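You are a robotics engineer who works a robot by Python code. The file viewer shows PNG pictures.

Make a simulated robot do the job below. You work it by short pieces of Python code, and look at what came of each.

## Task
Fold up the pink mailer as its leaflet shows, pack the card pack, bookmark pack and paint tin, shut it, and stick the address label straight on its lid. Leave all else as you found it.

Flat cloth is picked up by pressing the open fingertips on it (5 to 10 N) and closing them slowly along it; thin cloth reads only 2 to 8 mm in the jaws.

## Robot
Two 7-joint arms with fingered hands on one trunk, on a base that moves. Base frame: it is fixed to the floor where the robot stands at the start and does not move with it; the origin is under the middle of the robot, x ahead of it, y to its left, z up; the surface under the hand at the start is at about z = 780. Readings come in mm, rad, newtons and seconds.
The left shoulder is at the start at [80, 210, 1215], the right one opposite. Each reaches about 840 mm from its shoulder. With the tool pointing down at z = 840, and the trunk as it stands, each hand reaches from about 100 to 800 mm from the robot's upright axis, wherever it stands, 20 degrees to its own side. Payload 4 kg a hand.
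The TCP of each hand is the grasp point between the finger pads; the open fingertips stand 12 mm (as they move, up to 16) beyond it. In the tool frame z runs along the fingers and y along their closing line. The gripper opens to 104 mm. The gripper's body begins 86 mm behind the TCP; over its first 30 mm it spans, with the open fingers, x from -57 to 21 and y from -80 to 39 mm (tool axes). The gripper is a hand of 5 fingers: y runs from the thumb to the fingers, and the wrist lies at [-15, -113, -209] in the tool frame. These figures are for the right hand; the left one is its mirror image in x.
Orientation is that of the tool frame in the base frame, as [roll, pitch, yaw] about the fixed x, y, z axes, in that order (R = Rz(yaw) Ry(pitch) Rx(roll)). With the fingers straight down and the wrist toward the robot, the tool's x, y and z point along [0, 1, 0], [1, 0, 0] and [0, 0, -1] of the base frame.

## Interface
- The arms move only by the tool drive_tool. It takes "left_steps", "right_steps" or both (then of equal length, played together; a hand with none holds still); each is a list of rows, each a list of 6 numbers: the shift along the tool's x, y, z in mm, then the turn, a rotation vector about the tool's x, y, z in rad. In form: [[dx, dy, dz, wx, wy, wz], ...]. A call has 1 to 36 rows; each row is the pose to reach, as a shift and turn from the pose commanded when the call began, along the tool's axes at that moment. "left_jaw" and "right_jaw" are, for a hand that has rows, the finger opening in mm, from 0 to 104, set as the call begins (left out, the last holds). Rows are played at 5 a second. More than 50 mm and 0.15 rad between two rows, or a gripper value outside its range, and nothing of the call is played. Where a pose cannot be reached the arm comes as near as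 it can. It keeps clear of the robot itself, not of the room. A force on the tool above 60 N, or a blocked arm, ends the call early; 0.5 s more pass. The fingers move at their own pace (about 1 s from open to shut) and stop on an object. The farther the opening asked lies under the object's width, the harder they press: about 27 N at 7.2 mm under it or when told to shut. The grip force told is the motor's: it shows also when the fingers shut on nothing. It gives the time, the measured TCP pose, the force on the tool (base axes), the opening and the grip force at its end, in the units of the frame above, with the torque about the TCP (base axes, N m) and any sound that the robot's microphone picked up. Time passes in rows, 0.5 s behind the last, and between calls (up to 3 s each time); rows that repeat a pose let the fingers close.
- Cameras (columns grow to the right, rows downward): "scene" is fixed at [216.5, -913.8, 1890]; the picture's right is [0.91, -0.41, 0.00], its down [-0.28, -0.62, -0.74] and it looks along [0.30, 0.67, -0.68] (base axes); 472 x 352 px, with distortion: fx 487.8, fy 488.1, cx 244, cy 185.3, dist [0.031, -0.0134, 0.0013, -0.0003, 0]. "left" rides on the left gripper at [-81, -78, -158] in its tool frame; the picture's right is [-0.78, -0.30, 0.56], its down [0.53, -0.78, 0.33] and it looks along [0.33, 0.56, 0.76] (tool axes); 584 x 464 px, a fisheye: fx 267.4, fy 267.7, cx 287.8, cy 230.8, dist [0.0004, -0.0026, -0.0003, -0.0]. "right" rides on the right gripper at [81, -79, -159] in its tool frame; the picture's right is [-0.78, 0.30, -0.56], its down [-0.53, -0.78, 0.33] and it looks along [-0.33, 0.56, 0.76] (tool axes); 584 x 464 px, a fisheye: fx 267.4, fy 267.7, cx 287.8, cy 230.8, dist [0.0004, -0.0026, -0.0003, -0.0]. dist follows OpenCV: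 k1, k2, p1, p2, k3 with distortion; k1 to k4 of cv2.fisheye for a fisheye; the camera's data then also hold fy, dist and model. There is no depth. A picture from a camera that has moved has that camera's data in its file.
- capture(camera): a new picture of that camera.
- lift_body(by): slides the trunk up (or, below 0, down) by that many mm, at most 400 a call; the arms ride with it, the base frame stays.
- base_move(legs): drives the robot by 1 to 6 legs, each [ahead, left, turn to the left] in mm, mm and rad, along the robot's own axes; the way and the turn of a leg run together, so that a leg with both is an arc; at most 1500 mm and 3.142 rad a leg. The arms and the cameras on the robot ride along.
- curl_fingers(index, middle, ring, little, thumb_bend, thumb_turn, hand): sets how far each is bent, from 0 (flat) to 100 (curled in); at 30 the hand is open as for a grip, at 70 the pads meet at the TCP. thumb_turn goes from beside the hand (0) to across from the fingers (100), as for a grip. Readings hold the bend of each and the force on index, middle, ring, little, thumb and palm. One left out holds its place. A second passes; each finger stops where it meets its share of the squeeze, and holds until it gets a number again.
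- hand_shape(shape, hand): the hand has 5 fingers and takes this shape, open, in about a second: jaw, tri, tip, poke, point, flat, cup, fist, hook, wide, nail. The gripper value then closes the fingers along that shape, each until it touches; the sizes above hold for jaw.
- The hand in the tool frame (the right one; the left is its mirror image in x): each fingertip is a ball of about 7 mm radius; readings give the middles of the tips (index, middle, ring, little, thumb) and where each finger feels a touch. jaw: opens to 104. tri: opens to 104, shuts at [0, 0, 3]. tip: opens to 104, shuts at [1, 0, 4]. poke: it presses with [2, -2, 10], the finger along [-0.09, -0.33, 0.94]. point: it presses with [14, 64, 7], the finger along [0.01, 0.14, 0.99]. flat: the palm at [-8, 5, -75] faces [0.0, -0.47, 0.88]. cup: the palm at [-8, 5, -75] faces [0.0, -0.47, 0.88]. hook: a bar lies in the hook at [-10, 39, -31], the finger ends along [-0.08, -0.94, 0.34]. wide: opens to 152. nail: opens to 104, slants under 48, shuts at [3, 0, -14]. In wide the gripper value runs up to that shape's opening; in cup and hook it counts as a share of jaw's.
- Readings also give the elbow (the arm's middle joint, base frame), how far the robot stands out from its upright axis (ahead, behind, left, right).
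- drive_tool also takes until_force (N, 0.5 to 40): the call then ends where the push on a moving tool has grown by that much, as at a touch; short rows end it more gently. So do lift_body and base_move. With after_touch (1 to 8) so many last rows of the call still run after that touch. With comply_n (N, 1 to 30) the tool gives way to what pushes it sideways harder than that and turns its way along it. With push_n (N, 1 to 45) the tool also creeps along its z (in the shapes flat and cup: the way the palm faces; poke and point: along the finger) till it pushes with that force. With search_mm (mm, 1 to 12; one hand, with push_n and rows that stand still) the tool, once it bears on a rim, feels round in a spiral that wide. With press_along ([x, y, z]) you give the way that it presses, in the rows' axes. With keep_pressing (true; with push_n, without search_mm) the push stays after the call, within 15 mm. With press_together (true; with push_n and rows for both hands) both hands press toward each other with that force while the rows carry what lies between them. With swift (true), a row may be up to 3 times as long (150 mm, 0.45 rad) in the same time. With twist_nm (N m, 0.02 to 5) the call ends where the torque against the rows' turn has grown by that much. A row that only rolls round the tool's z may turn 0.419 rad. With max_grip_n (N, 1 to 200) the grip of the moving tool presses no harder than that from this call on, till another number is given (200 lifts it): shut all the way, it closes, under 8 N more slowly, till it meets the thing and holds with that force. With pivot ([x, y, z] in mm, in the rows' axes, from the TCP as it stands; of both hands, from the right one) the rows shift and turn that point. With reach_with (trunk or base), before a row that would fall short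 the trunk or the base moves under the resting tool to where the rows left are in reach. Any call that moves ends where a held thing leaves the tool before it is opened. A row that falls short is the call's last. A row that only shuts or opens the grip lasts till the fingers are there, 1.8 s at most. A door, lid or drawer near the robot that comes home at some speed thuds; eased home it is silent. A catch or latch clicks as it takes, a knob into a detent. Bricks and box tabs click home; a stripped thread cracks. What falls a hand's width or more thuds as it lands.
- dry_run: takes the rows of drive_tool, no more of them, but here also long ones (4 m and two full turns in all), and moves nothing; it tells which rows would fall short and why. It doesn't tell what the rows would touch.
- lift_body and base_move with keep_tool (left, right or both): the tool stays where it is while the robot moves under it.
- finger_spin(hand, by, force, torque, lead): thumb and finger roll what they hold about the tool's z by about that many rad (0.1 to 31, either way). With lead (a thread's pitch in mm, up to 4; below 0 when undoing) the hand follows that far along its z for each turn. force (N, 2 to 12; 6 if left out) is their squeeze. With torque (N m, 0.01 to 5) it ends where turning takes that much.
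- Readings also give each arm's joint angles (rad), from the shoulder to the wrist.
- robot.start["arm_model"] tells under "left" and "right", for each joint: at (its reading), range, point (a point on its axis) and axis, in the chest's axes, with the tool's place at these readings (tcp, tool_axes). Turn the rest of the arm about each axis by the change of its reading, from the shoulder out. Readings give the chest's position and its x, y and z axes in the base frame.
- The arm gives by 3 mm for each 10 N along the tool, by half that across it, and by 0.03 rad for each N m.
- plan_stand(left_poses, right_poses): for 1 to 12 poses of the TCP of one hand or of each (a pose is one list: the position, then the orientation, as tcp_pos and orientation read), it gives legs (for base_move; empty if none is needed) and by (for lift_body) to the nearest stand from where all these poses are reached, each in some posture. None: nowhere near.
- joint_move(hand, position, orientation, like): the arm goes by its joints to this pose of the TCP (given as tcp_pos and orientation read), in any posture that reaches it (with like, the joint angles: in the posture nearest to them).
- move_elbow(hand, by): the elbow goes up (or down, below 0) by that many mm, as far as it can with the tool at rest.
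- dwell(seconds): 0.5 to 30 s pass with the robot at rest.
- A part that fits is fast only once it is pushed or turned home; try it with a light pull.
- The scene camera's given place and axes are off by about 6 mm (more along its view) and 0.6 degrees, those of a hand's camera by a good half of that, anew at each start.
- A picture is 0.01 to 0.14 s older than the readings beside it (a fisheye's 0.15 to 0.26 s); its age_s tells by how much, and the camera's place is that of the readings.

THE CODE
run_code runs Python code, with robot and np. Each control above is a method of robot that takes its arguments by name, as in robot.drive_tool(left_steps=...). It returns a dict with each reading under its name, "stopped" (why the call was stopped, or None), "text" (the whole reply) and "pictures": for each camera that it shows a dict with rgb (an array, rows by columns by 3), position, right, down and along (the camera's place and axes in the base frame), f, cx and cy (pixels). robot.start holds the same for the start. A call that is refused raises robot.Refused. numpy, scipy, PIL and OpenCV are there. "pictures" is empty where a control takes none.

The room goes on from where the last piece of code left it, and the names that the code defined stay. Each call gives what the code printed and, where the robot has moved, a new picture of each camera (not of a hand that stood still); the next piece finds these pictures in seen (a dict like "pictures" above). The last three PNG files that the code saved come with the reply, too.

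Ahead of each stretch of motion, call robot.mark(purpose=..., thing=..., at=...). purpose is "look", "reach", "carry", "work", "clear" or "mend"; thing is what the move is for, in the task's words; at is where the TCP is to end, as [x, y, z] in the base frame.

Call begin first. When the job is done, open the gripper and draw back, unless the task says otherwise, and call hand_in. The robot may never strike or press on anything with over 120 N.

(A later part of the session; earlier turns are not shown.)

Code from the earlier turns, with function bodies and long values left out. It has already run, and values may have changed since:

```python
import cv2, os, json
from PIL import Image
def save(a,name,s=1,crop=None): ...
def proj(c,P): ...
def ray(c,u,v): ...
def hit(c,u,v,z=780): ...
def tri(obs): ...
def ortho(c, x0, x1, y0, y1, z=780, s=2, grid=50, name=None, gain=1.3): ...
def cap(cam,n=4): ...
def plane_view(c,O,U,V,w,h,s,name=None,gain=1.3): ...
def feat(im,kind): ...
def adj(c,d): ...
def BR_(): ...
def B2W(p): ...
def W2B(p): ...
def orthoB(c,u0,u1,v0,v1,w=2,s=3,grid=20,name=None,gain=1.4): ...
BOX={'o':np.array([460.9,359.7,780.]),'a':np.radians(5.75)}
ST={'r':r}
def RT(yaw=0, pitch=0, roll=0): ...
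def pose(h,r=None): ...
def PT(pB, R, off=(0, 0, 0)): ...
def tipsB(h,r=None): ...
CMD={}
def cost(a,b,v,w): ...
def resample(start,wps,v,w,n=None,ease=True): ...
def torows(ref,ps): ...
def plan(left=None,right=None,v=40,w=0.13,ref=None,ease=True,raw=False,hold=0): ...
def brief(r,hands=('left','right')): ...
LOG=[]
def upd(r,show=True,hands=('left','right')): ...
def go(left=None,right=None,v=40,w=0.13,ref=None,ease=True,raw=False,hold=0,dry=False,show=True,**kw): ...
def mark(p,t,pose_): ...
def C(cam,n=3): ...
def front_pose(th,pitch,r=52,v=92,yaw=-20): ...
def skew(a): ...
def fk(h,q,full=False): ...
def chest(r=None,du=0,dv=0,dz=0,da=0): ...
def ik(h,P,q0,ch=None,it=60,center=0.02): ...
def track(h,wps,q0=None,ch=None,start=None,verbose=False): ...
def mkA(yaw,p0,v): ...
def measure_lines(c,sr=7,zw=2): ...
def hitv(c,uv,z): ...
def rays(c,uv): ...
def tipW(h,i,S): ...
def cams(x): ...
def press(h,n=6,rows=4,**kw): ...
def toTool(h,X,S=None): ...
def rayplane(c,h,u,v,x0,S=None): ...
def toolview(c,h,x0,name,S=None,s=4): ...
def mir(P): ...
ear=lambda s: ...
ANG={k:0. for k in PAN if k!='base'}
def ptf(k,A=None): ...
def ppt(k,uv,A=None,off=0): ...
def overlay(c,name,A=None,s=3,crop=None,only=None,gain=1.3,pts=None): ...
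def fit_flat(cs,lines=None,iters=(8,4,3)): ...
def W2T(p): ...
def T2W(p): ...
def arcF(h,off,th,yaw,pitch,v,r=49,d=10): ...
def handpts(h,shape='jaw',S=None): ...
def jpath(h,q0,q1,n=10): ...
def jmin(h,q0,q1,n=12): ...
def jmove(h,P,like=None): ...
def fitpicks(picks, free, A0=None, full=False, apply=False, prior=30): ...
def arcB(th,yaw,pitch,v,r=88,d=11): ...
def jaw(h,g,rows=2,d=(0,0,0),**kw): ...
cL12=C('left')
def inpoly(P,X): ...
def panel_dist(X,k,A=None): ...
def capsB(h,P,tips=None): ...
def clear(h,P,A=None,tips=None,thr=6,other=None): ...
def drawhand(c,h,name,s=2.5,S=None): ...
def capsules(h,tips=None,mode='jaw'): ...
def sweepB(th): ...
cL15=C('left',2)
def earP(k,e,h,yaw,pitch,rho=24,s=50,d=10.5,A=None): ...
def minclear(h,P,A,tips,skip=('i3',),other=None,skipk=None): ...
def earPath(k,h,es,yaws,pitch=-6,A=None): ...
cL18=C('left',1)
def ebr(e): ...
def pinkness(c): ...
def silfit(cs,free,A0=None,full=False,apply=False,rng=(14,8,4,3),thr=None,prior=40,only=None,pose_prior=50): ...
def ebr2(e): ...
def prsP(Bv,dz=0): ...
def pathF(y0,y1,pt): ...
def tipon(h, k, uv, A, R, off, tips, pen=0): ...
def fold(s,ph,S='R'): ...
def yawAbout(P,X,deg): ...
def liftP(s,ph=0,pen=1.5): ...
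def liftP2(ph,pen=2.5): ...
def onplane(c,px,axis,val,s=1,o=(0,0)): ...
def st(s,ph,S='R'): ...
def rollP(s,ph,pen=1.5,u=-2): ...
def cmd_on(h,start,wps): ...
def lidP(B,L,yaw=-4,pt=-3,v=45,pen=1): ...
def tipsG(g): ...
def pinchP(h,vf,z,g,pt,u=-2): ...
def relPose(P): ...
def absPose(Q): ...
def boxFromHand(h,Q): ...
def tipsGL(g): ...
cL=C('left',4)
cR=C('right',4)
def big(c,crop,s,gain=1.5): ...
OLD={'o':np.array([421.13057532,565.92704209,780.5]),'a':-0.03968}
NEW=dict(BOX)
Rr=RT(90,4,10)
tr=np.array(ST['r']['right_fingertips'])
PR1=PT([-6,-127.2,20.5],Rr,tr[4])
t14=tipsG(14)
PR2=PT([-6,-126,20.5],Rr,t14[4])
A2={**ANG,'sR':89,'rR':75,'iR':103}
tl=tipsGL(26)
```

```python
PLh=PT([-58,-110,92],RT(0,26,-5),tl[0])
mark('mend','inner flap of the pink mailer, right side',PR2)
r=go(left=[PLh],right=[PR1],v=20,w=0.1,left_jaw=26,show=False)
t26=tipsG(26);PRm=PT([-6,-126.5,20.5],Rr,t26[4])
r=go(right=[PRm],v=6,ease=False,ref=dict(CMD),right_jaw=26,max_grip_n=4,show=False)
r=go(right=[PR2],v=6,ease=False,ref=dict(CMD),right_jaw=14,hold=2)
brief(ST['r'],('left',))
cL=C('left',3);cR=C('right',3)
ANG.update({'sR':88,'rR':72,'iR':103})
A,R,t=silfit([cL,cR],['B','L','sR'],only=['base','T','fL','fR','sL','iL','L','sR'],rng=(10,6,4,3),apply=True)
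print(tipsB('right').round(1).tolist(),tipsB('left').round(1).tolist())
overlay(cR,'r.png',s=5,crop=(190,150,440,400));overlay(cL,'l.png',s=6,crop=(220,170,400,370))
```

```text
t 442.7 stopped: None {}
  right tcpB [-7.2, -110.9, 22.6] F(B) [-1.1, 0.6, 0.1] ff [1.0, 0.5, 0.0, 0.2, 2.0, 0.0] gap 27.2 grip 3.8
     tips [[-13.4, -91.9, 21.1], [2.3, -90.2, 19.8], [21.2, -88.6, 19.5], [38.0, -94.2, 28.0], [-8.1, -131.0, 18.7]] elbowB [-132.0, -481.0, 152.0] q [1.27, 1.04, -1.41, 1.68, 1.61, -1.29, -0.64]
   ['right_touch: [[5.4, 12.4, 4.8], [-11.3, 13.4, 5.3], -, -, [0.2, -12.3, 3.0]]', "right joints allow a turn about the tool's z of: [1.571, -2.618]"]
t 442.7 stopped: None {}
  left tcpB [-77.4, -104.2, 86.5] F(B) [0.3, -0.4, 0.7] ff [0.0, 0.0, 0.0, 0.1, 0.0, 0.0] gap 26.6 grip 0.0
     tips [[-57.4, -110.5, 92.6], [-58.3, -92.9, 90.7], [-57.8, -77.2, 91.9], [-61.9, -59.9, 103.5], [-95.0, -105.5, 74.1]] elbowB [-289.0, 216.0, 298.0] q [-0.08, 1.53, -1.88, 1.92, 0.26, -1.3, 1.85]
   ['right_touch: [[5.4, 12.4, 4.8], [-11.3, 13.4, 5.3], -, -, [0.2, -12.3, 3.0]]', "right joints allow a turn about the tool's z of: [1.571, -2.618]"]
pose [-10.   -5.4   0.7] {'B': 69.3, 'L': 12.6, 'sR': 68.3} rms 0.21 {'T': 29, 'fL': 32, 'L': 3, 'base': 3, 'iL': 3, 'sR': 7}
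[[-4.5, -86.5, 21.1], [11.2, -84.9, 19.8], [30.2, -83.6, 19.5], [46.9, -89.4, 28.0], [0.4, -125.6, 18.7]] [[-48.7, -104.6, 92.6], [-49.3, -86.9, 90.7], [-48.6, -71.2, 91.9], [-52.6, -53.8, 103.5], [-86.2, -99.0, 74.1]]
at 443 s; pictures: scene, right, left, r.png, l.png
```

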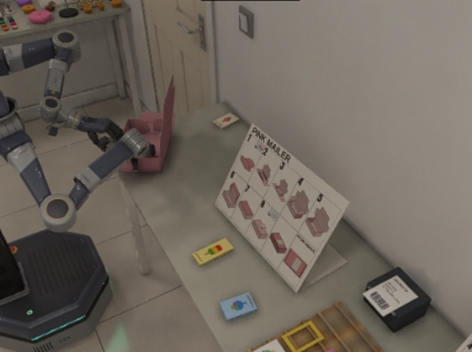

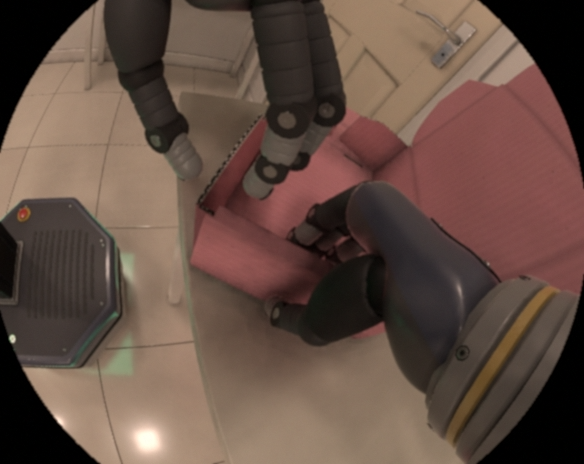

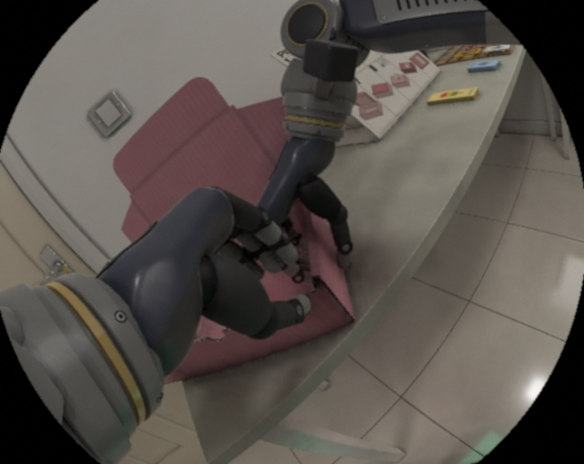

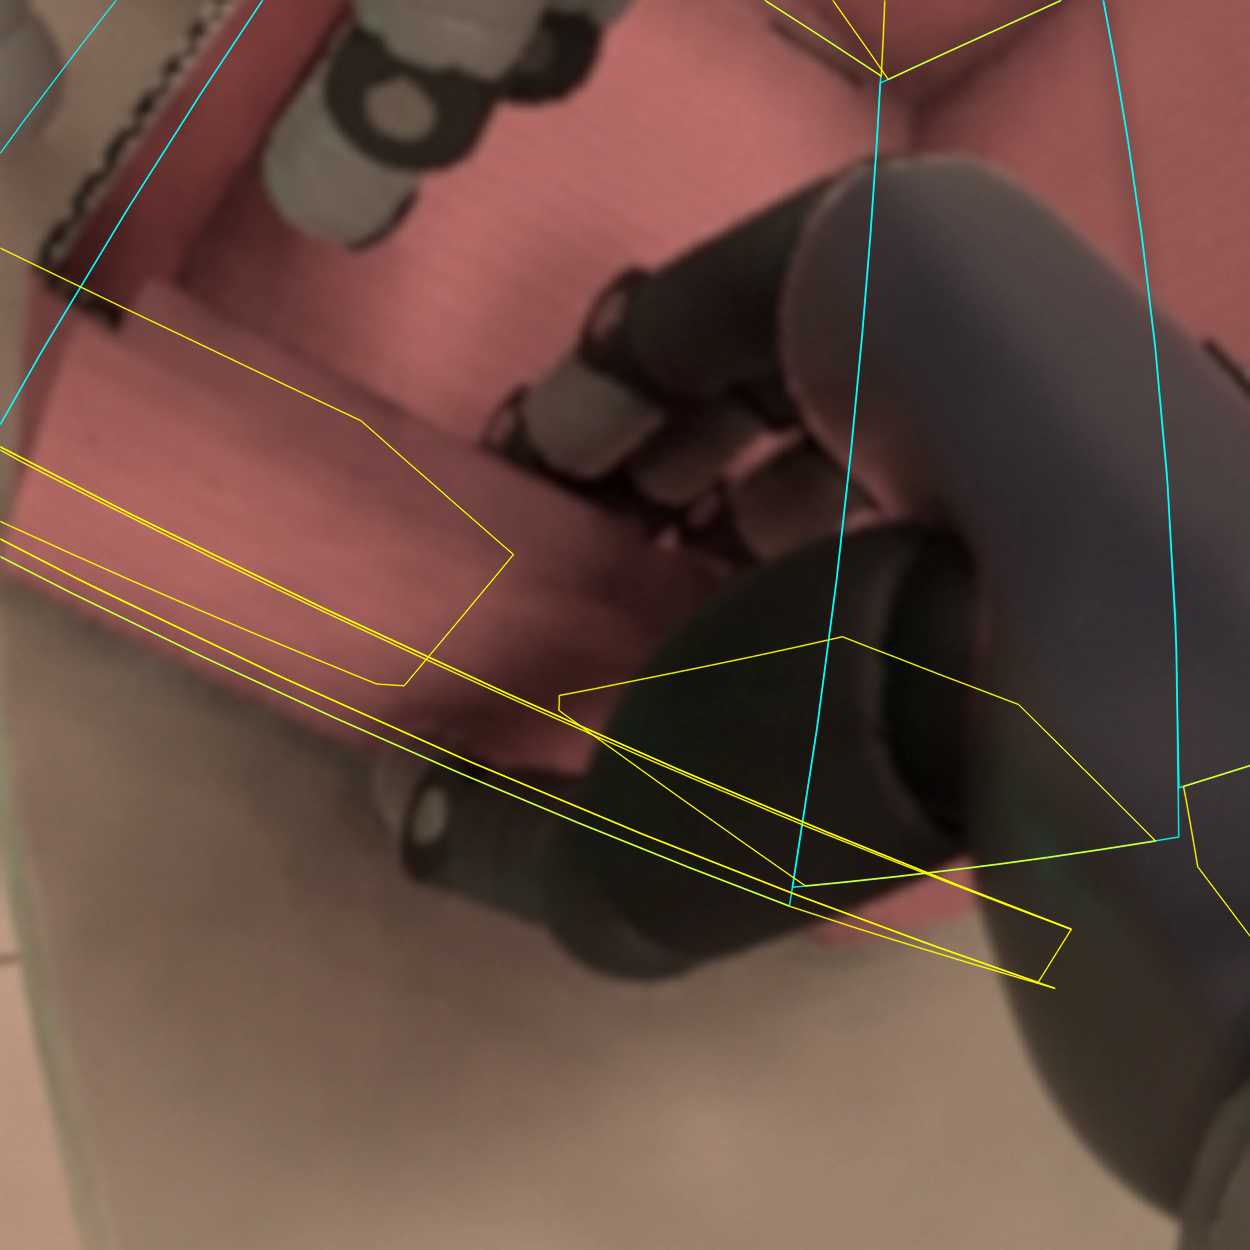

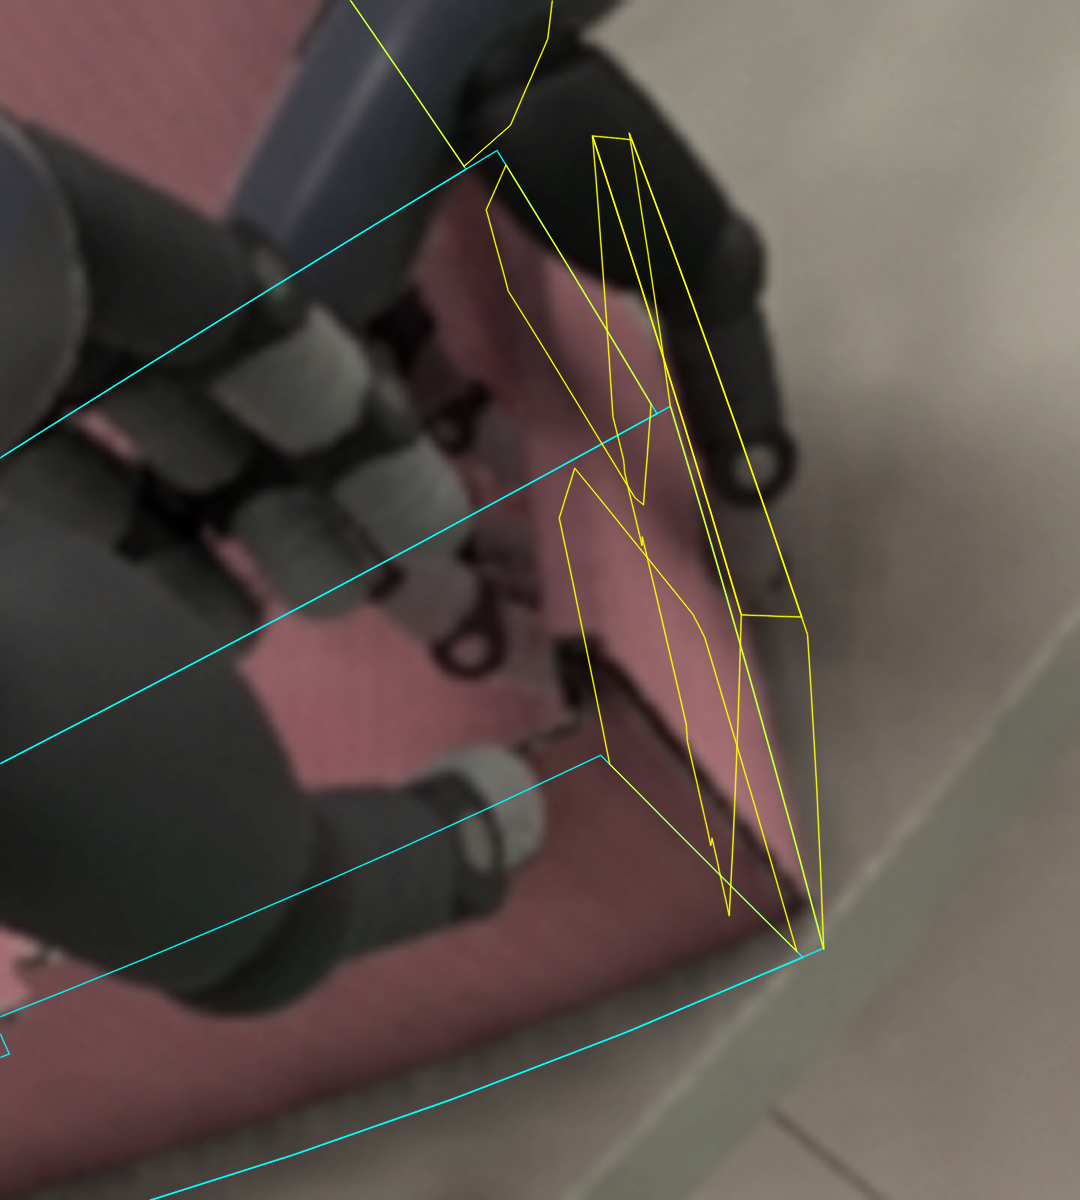

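```python
ANG.update({'B':80.5,'L':-.5,'sR':88})
save(big(cR,(170,70,450,370),4),'r.png');save(big(cL,(90,60,400,400),4,1.8),'l.png')
```

```text
at 443 s; pictures: r.png, l.png
```

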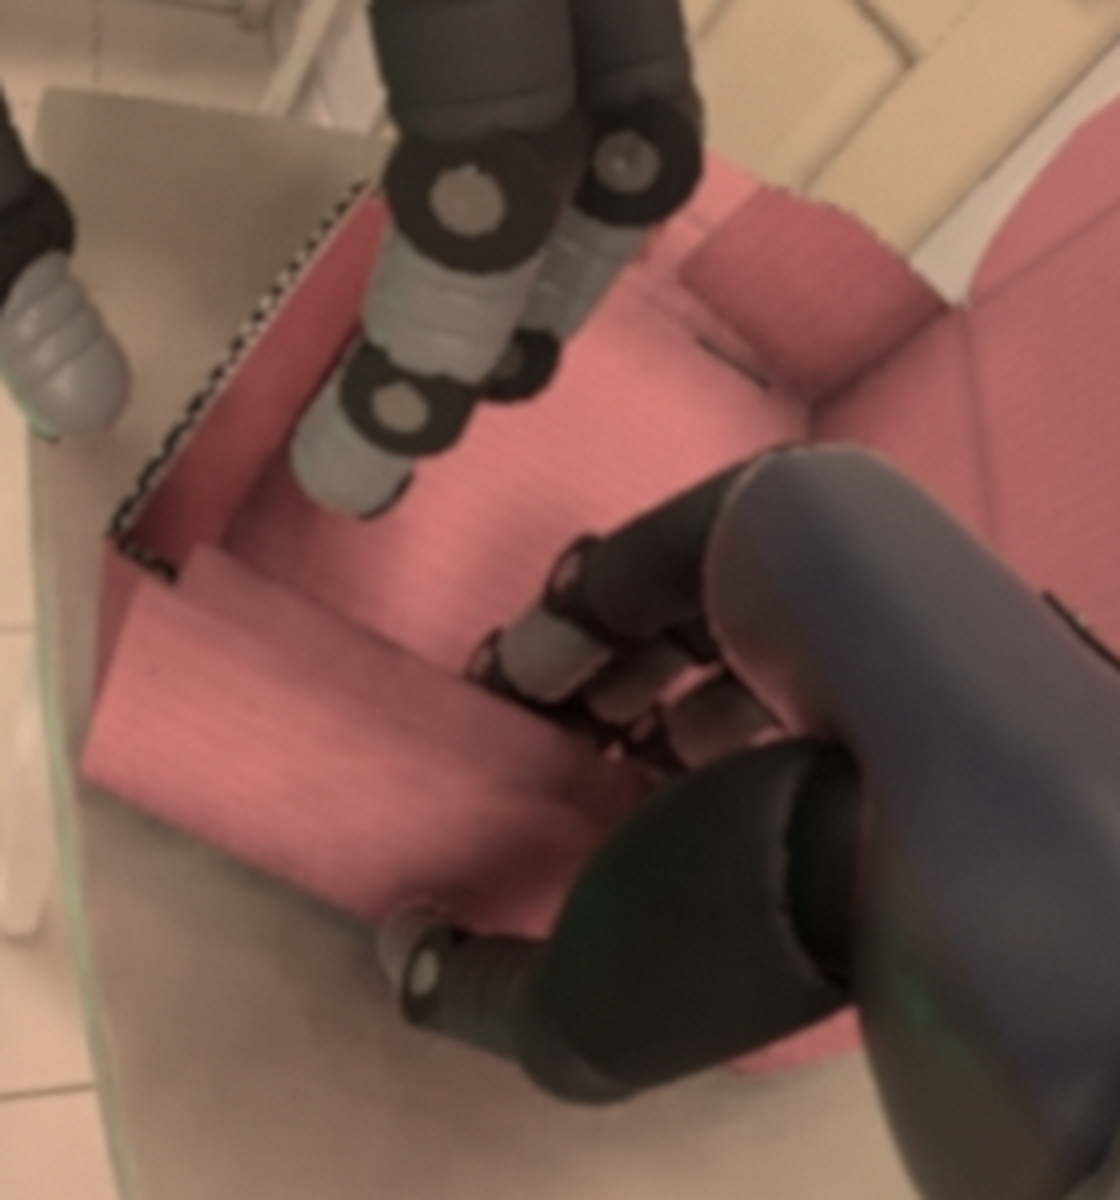

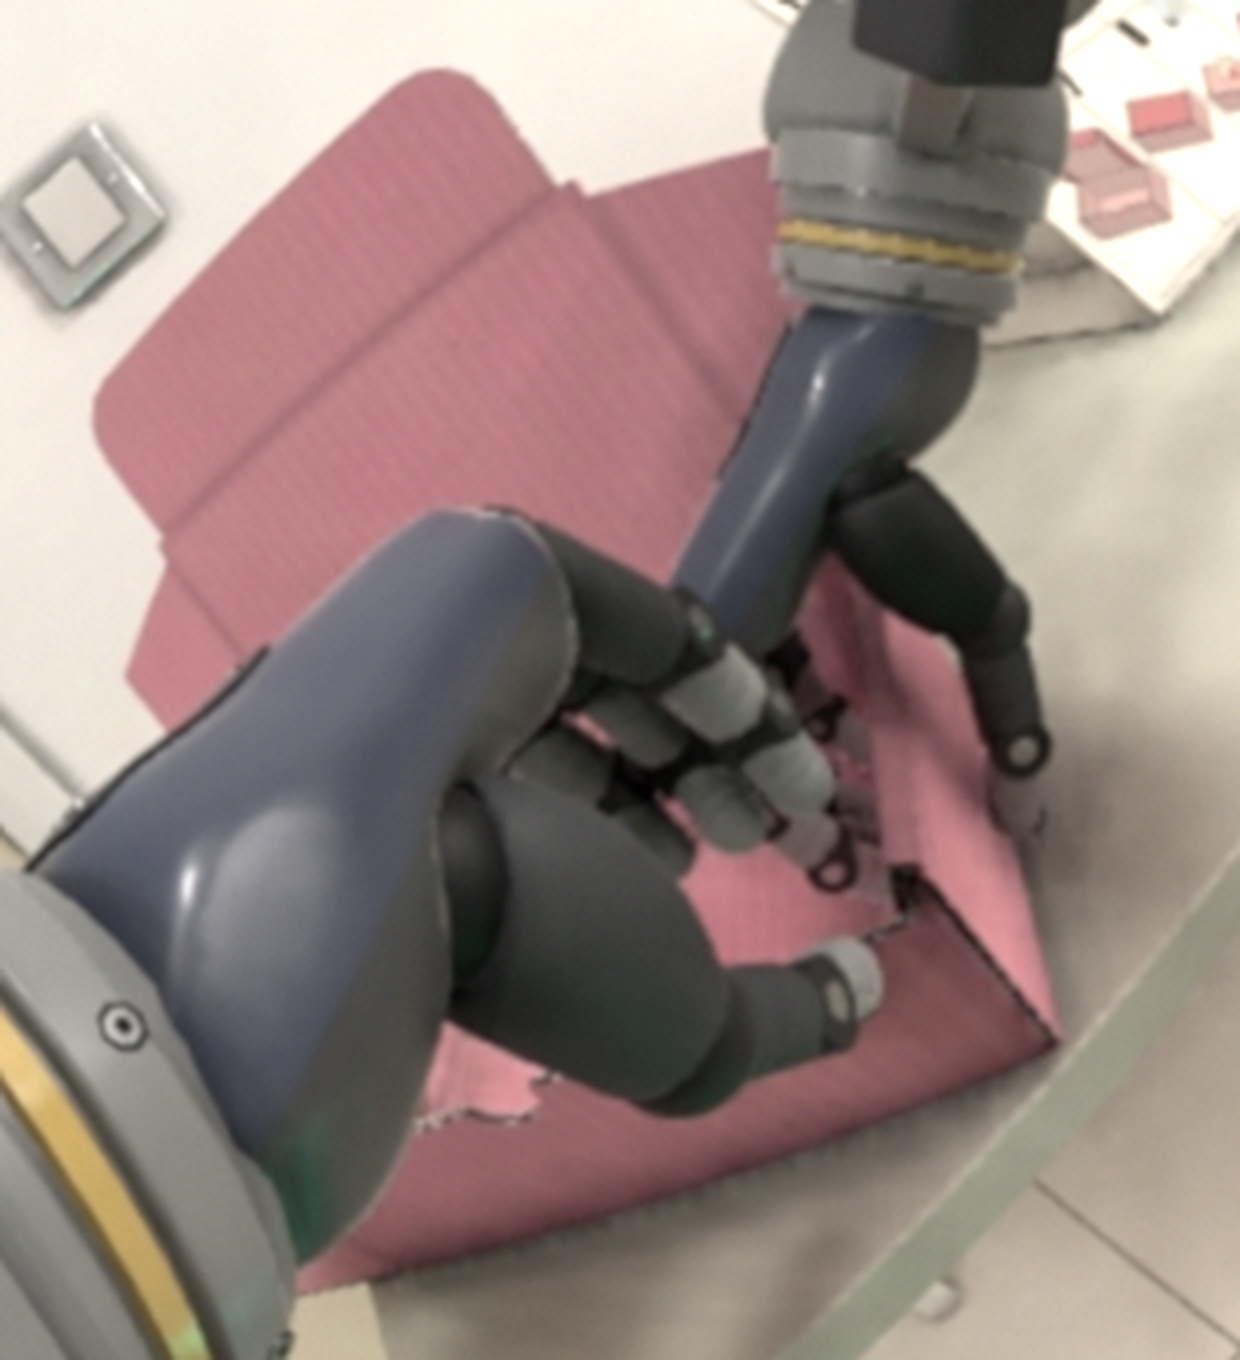

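```python
oR=(170,70);oL=(90,60)
def pks(c,o,s,L): return [(c,k,uv,px,s,o) for k,uv,px in L]
pk=pks(cR,oR,4,[('base',(-74.4,-116),(84,770)),('base',(74.4,112.5),(808,408)),('B',(142.7,112.5),(950,305)),('F',(-141.4,-112.5),(115,535)),('sR',(-74.6,-183.5),(145,578))])+\
   pks(cL,oL,4,[('base',(-74.4,-116),(1058,1038)),('L',(287.7,104.5),(160,545)),('L',(287.7,-104.5),(577,182)),('sR',(-74.6,-183.5),(917,866)),('F',(-132,0),(505,1115))])
A,R,t=fitpicks(pk,['F','B','L','sR'],apply=True)
def tri2(pl,pr,s=4):
    return W2B(tri([cL,cR],[(np.array(pl)+.5)/s-.5+oL,(np.array(pr)+.5)/s-.5+oR])[0])
print(tipsB('right').round(1).tolist(),tipsB('left').round(1).tolist())
overlay(cR,'r.png',s=5,crop=(180,150,430,400));overlay(cL,'l.png',s=6,crop=(220,170,400,370))
```

```text
pose [10.1 -0.1  0.3] {'F': np.float64(84.1), 'B': np.float64(77.0), 'L': np.float64(2.8), 'sR': np.float64(89.0)} res [[0.0, -0.1], [-0.7, -2.0], [4.1, -0.9], [0.0, -1.5], [0.3, -0.8], [0.7, -0.5], [0.1, -2.3], [-1.6, -1.3], [3.1, -0.1], [3.9, -0.9]]
[[-15.0, -86.4, 21.1], [0.8, -84.8, 19.8], [19.7, -83.6, 19.5], [36.4, -89.5, 28.0], [-10.3, -125.5, 18.7]] [[-59.2, -104.2, 92.6], [-59.8, -86.6, 90.7], [-59.0, -70.8, 91.9], [-62.9, -53.5, 103.5], [-96.7, -98.5, 74.1]]
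at 443 s; pictures: r.png, l.png
```

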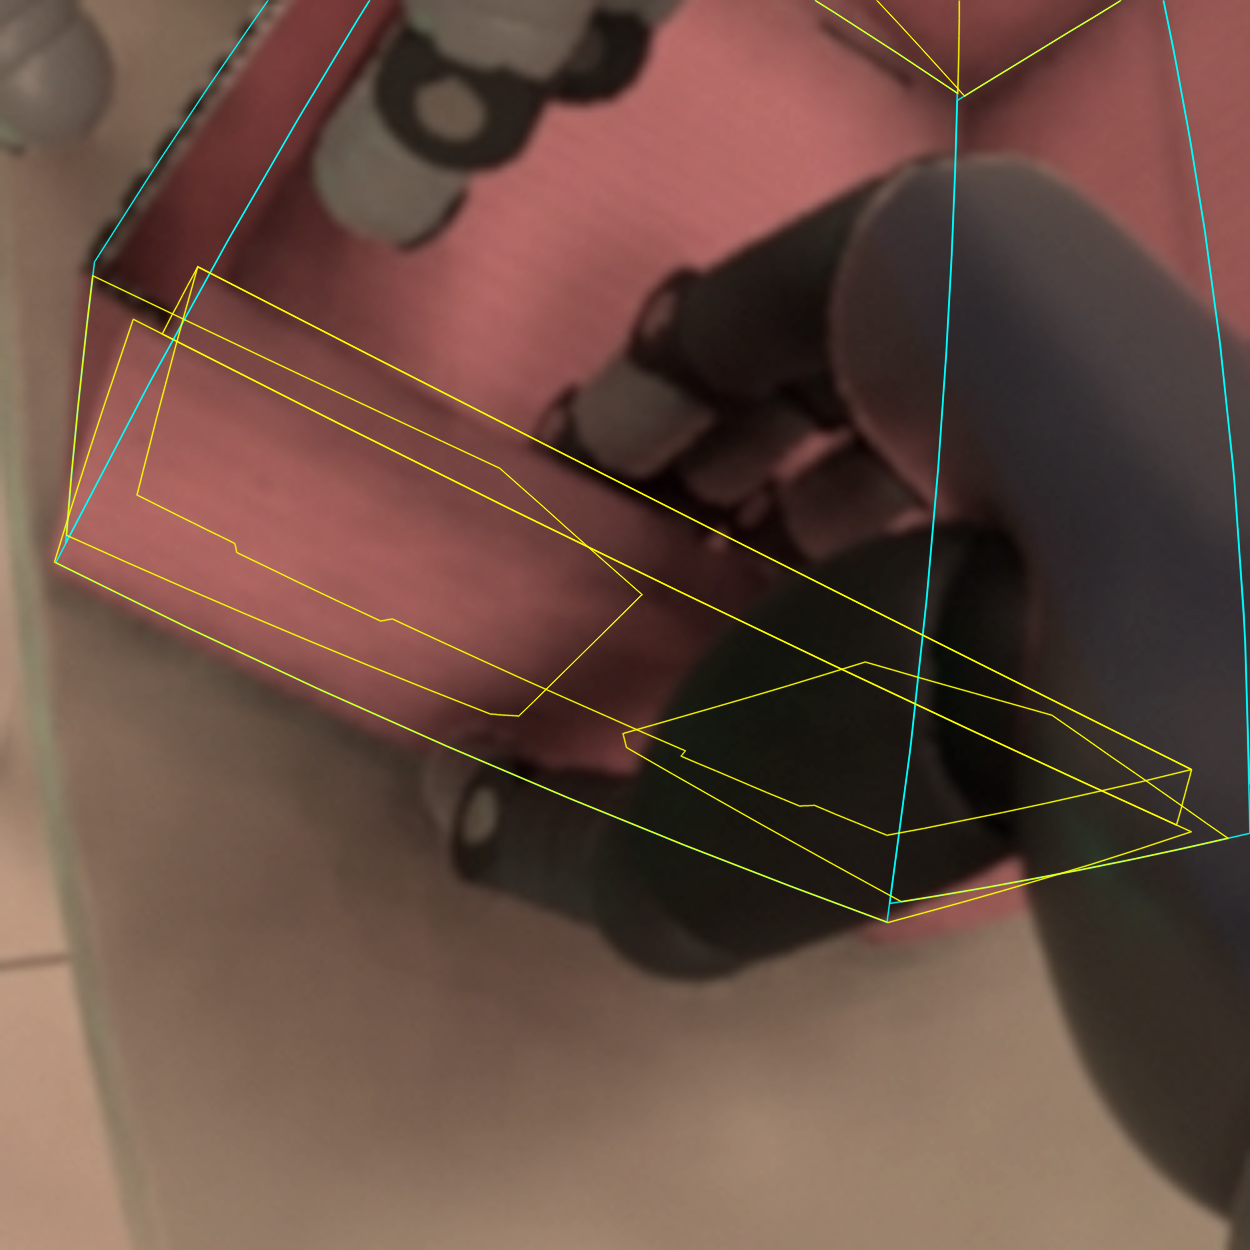

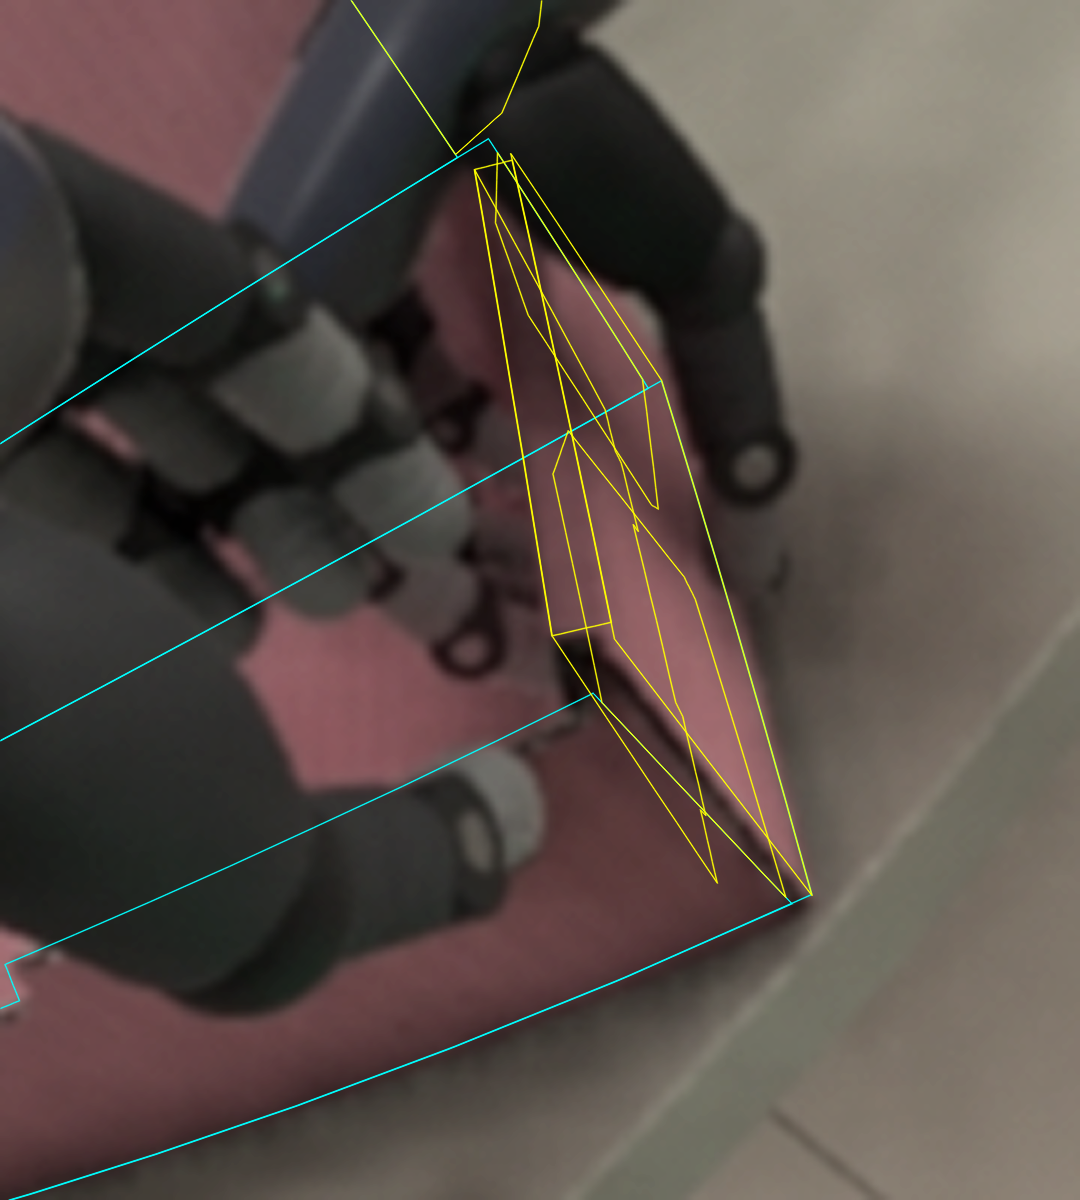

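```python
ANG.update({'rR':70,'iR':90})
tl=np.array(ST['r']['left_fingertips']);RL=RT(0,26,-5)
P1=PT([-58,-110.3,86],RL,tl[0]);P2=PT([-58,-110.3,62],RL,tl[0])
mark('work','top strip of the right side wall: press flat',PT([-58,-110.3,77],RL,tl[0]))
r=go(left=[P1],v=8,ref=dict(CMD),show=False)
r=go(left=[P2],v=2,ease=False,ref=dict(CMD),until_force=10)
print(r['left_touch'])
p,Rm=pose('left');cmd_on('left',P1,[P2])
cL1_=C('left',2);cR1_=C('right',2)
brief(ST['r'],('right',))
save(big(cR1_,(180,150,430,400),5),'r.png');save(big(cL1_,(220,170,400,370),6,1.8),'l.png')
```

```text
t 446.1 stopped: stopped in row 8 (left hand): the force on the tool changed by as much as was asked; the commanded pose now lies on the row's line, as far along as the tool got {}
  left tcpB [-78.3, -104.4, 73.7] F(B) [0.5, -0.8, 0.8] ff [0.7, 0.0, 0.0, 0.0, 0.1, 0.1] gap 26.9 grip 0.0
     tips [[-57.7, -109.9, 80.3], [-59.2, -93.2, 78.0], [-58.7, -77.4, 79.1], [-62.8, -60.0, 90.6], [-95.8, -105.7, 61.2]] elbowB [-281.0, 215.0, 286.0] q [-0.11, 1.48, -1.89, 1.89, 0.22, -1.33, 1.87]
   ['left_touch: [[-6.5, 20.9, 12.4], -, -, -, -]', 'right_touch: [[5.3, 11.6, 5.9], -, -, -, [-0.6, -12.3, 2.8]]', "left joints allow a turn about the tool's z of: [1.571, -1.571]", "stopped in row 8 (left hand): the force on the tool changed by as much as was asked; the commanded pose now lies on the row's line, as far along as the tool got"]
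[[-6.5, 20.9, 12.4], None, None, None, None]
cmd [ -78.  -104.1   73.5] meas [ -78.3 -104.4   73.7]
t 446.1 stopped: stopped in row 8 (left hand): the force on the tool changed by as much as was asked; the commanded pose now lies on the row's line, as far along as the tool got {}
  right tcpB [-8.8, -105.4, 22.7] F(B) [0.4, -0.5, -0.1] ff [1.1, 0.3, 0.0, 0.2, 1.6, 0.0] gap 25.5 grip 3.6
     tips [[-14.3, -87.6, 21.4], [1.2, -86.3, 18.3], [19.9, -83.6, 19.6], [35.5, -91.2, 28.6], [-9.6, -123.9, 19.1]] elbowB [-140.0, -468.0, 150.0] q [1.27, 1.04, -1.41, 1.68, 1.61, -1.29, -0.64]
   ['left_touch: [[-6.5, 20.9, 12.4], -, -, -, -]', 'right_touch: [[5.3, 11.6, 5.9], -, -, -, [-0.6, -12.3, 2.8]]', "left joints allow a turn about the tool's z of: [1.571, -1.571]", "stopped in row 8 (left hand): the force on the tool changed by as much as was asked; the commanded pose now lies on the row's line, as far along as the tool got"]
at 446 s; pictures: scene, left, r.png, l.png
```

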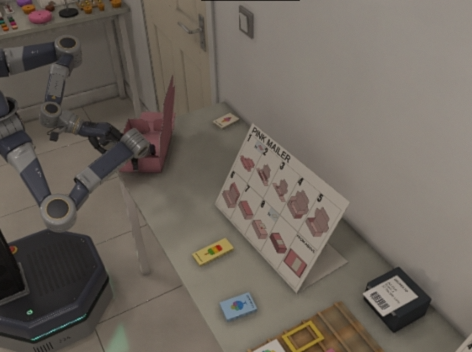

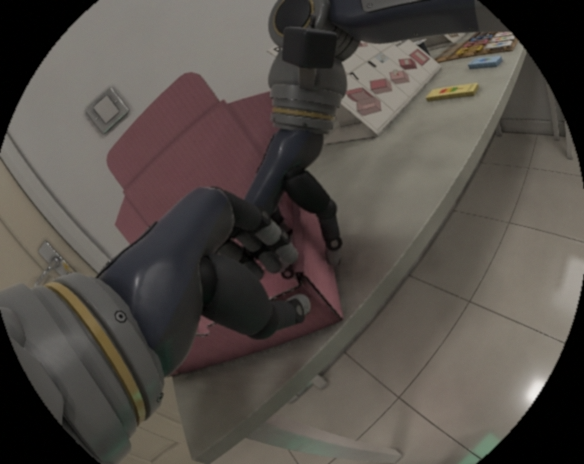

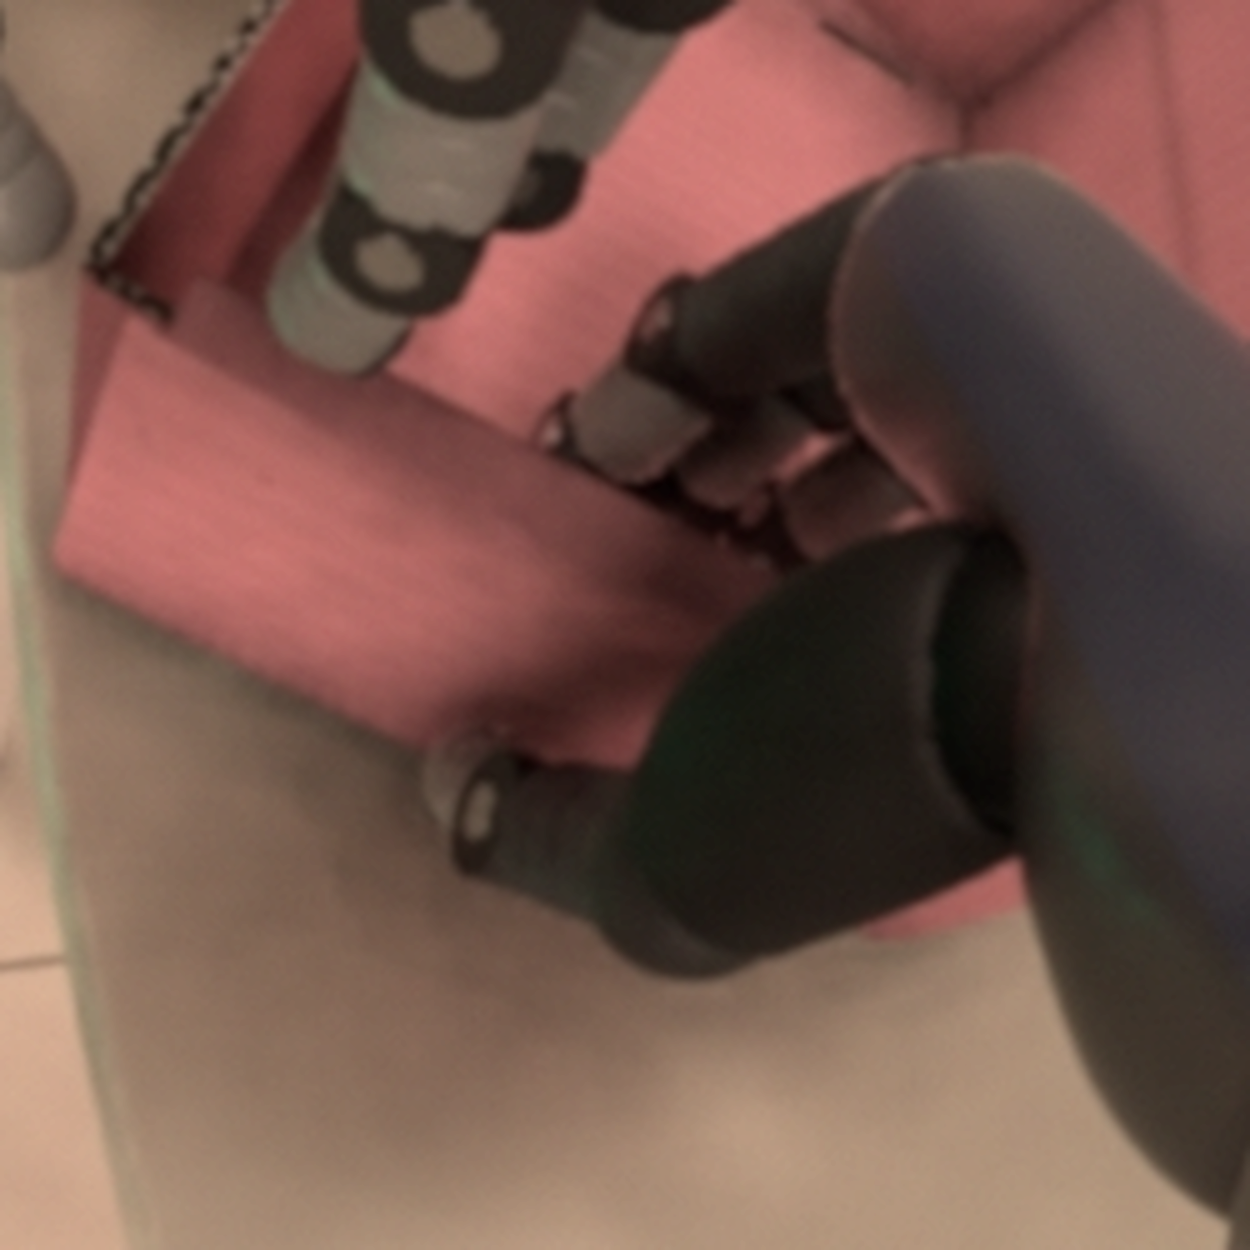

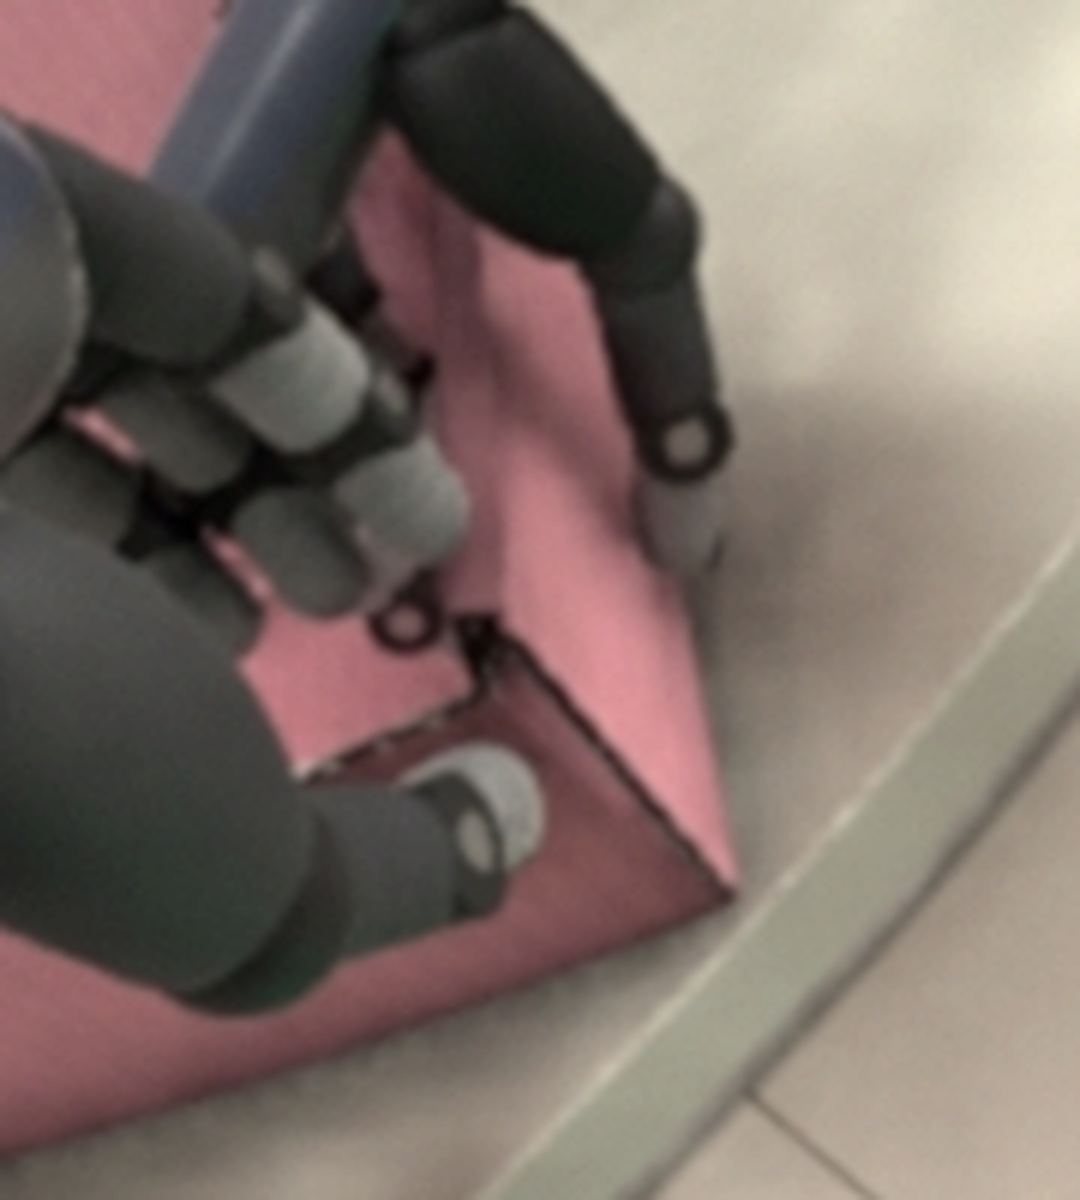

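```python
def shift(P,dB): return (P[0]+BR_()@np.array(dB,float),P[1])
for d in (6,6):
    r=go(left=[shift(CMD['left'],[-0.8,0,-d])],v=2,ease=False,ref=dict(CMD),hold=1)
    print(r['left_touch'],'R',r['right_finger_gap'],r['right_finger forces'])
    if r['stopped']: break
cL2_=C('left',2);cR2_=C('right',2)
save(big(cR2_,(180,150,430,400),5),'r.png');save(big(cL2_,(220,170,400,370),6,1.8),'l.png')
```

```text
t 447.6 stopped: None {}
  left tcpB [-79.4, -104.6, 73.7] F(B) [-1.1, 0.6, 12.2] ff [11.5, 0.1, 0.0, 0.0, 0.0, 0.0] gap 26.9 grip 0.1
     tips [[-57.1, -110.1, 79.7], [-60.5, -93.2, 78.2], [-60.1, -77.4, 79.4], [-64.6, -60.1, 90.9], [-96.8, -106.0, 61.0]] elbowB [-278.0, 214.0, 281.0] q [-0.12, 1.47, -1.89, 1.89, 0.2, -1.34, 1.87]
   ['left_touch: [[-7.9, 23.2, 12.9], -, -, -, -]', 'right_touch: [[6.2, 10.6, 5.5], -, -, [-43.0, 9.6, -10.9], [-0.2, -12.3, 2.8]]', "left joints allow a turn about the tool's z of: [1.92, -1.571]"]
[[-7.9, 23.2, 12.9], None, None, None, None] R 24.0 [0.9, 0.2, 0.0, 0.3, 2.3, 0.0]
t 449.0 stopped: None {}
  left tcpB [-78.3, -104.3, 72.8] F(B) [-2.1, 1.4, 19.5] ff [19.3, 0.0, 0.0, 0.1, 0.1, 0.0] gap 28.1 grip 0.1
     tips [[-56.8, -110.2, 80.4], [-59.4, -92.9, 77.5], [-59.1, -77.1, 78.6], [-63.7, -59.8, 90.1], [-95.6, -105.8, 59.9]] elbowB [-283.0, 215.0, 280.0] q [-0.12, 1.46, -1.9, 1.89, 0.18, -1.35, 1.88]
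   ['left_touch: [[-6.4, 22.4, 12.1], -, -, -, -]', 'right_touch: [[5.8, 11.2, 5.5], -, -, -, [0.0, -11.6, 3.1]]', "left joints allow a turn about the tool's z of: [2.269, -1.571]"]
[[-6.4, 22.4, 12.1], None, None, None, None] R 23.7 [0.6, 0.4, 0.1, 0.2, 2.4, 0.0]
at 449 s; pictures: scene, r.png, l.png
```

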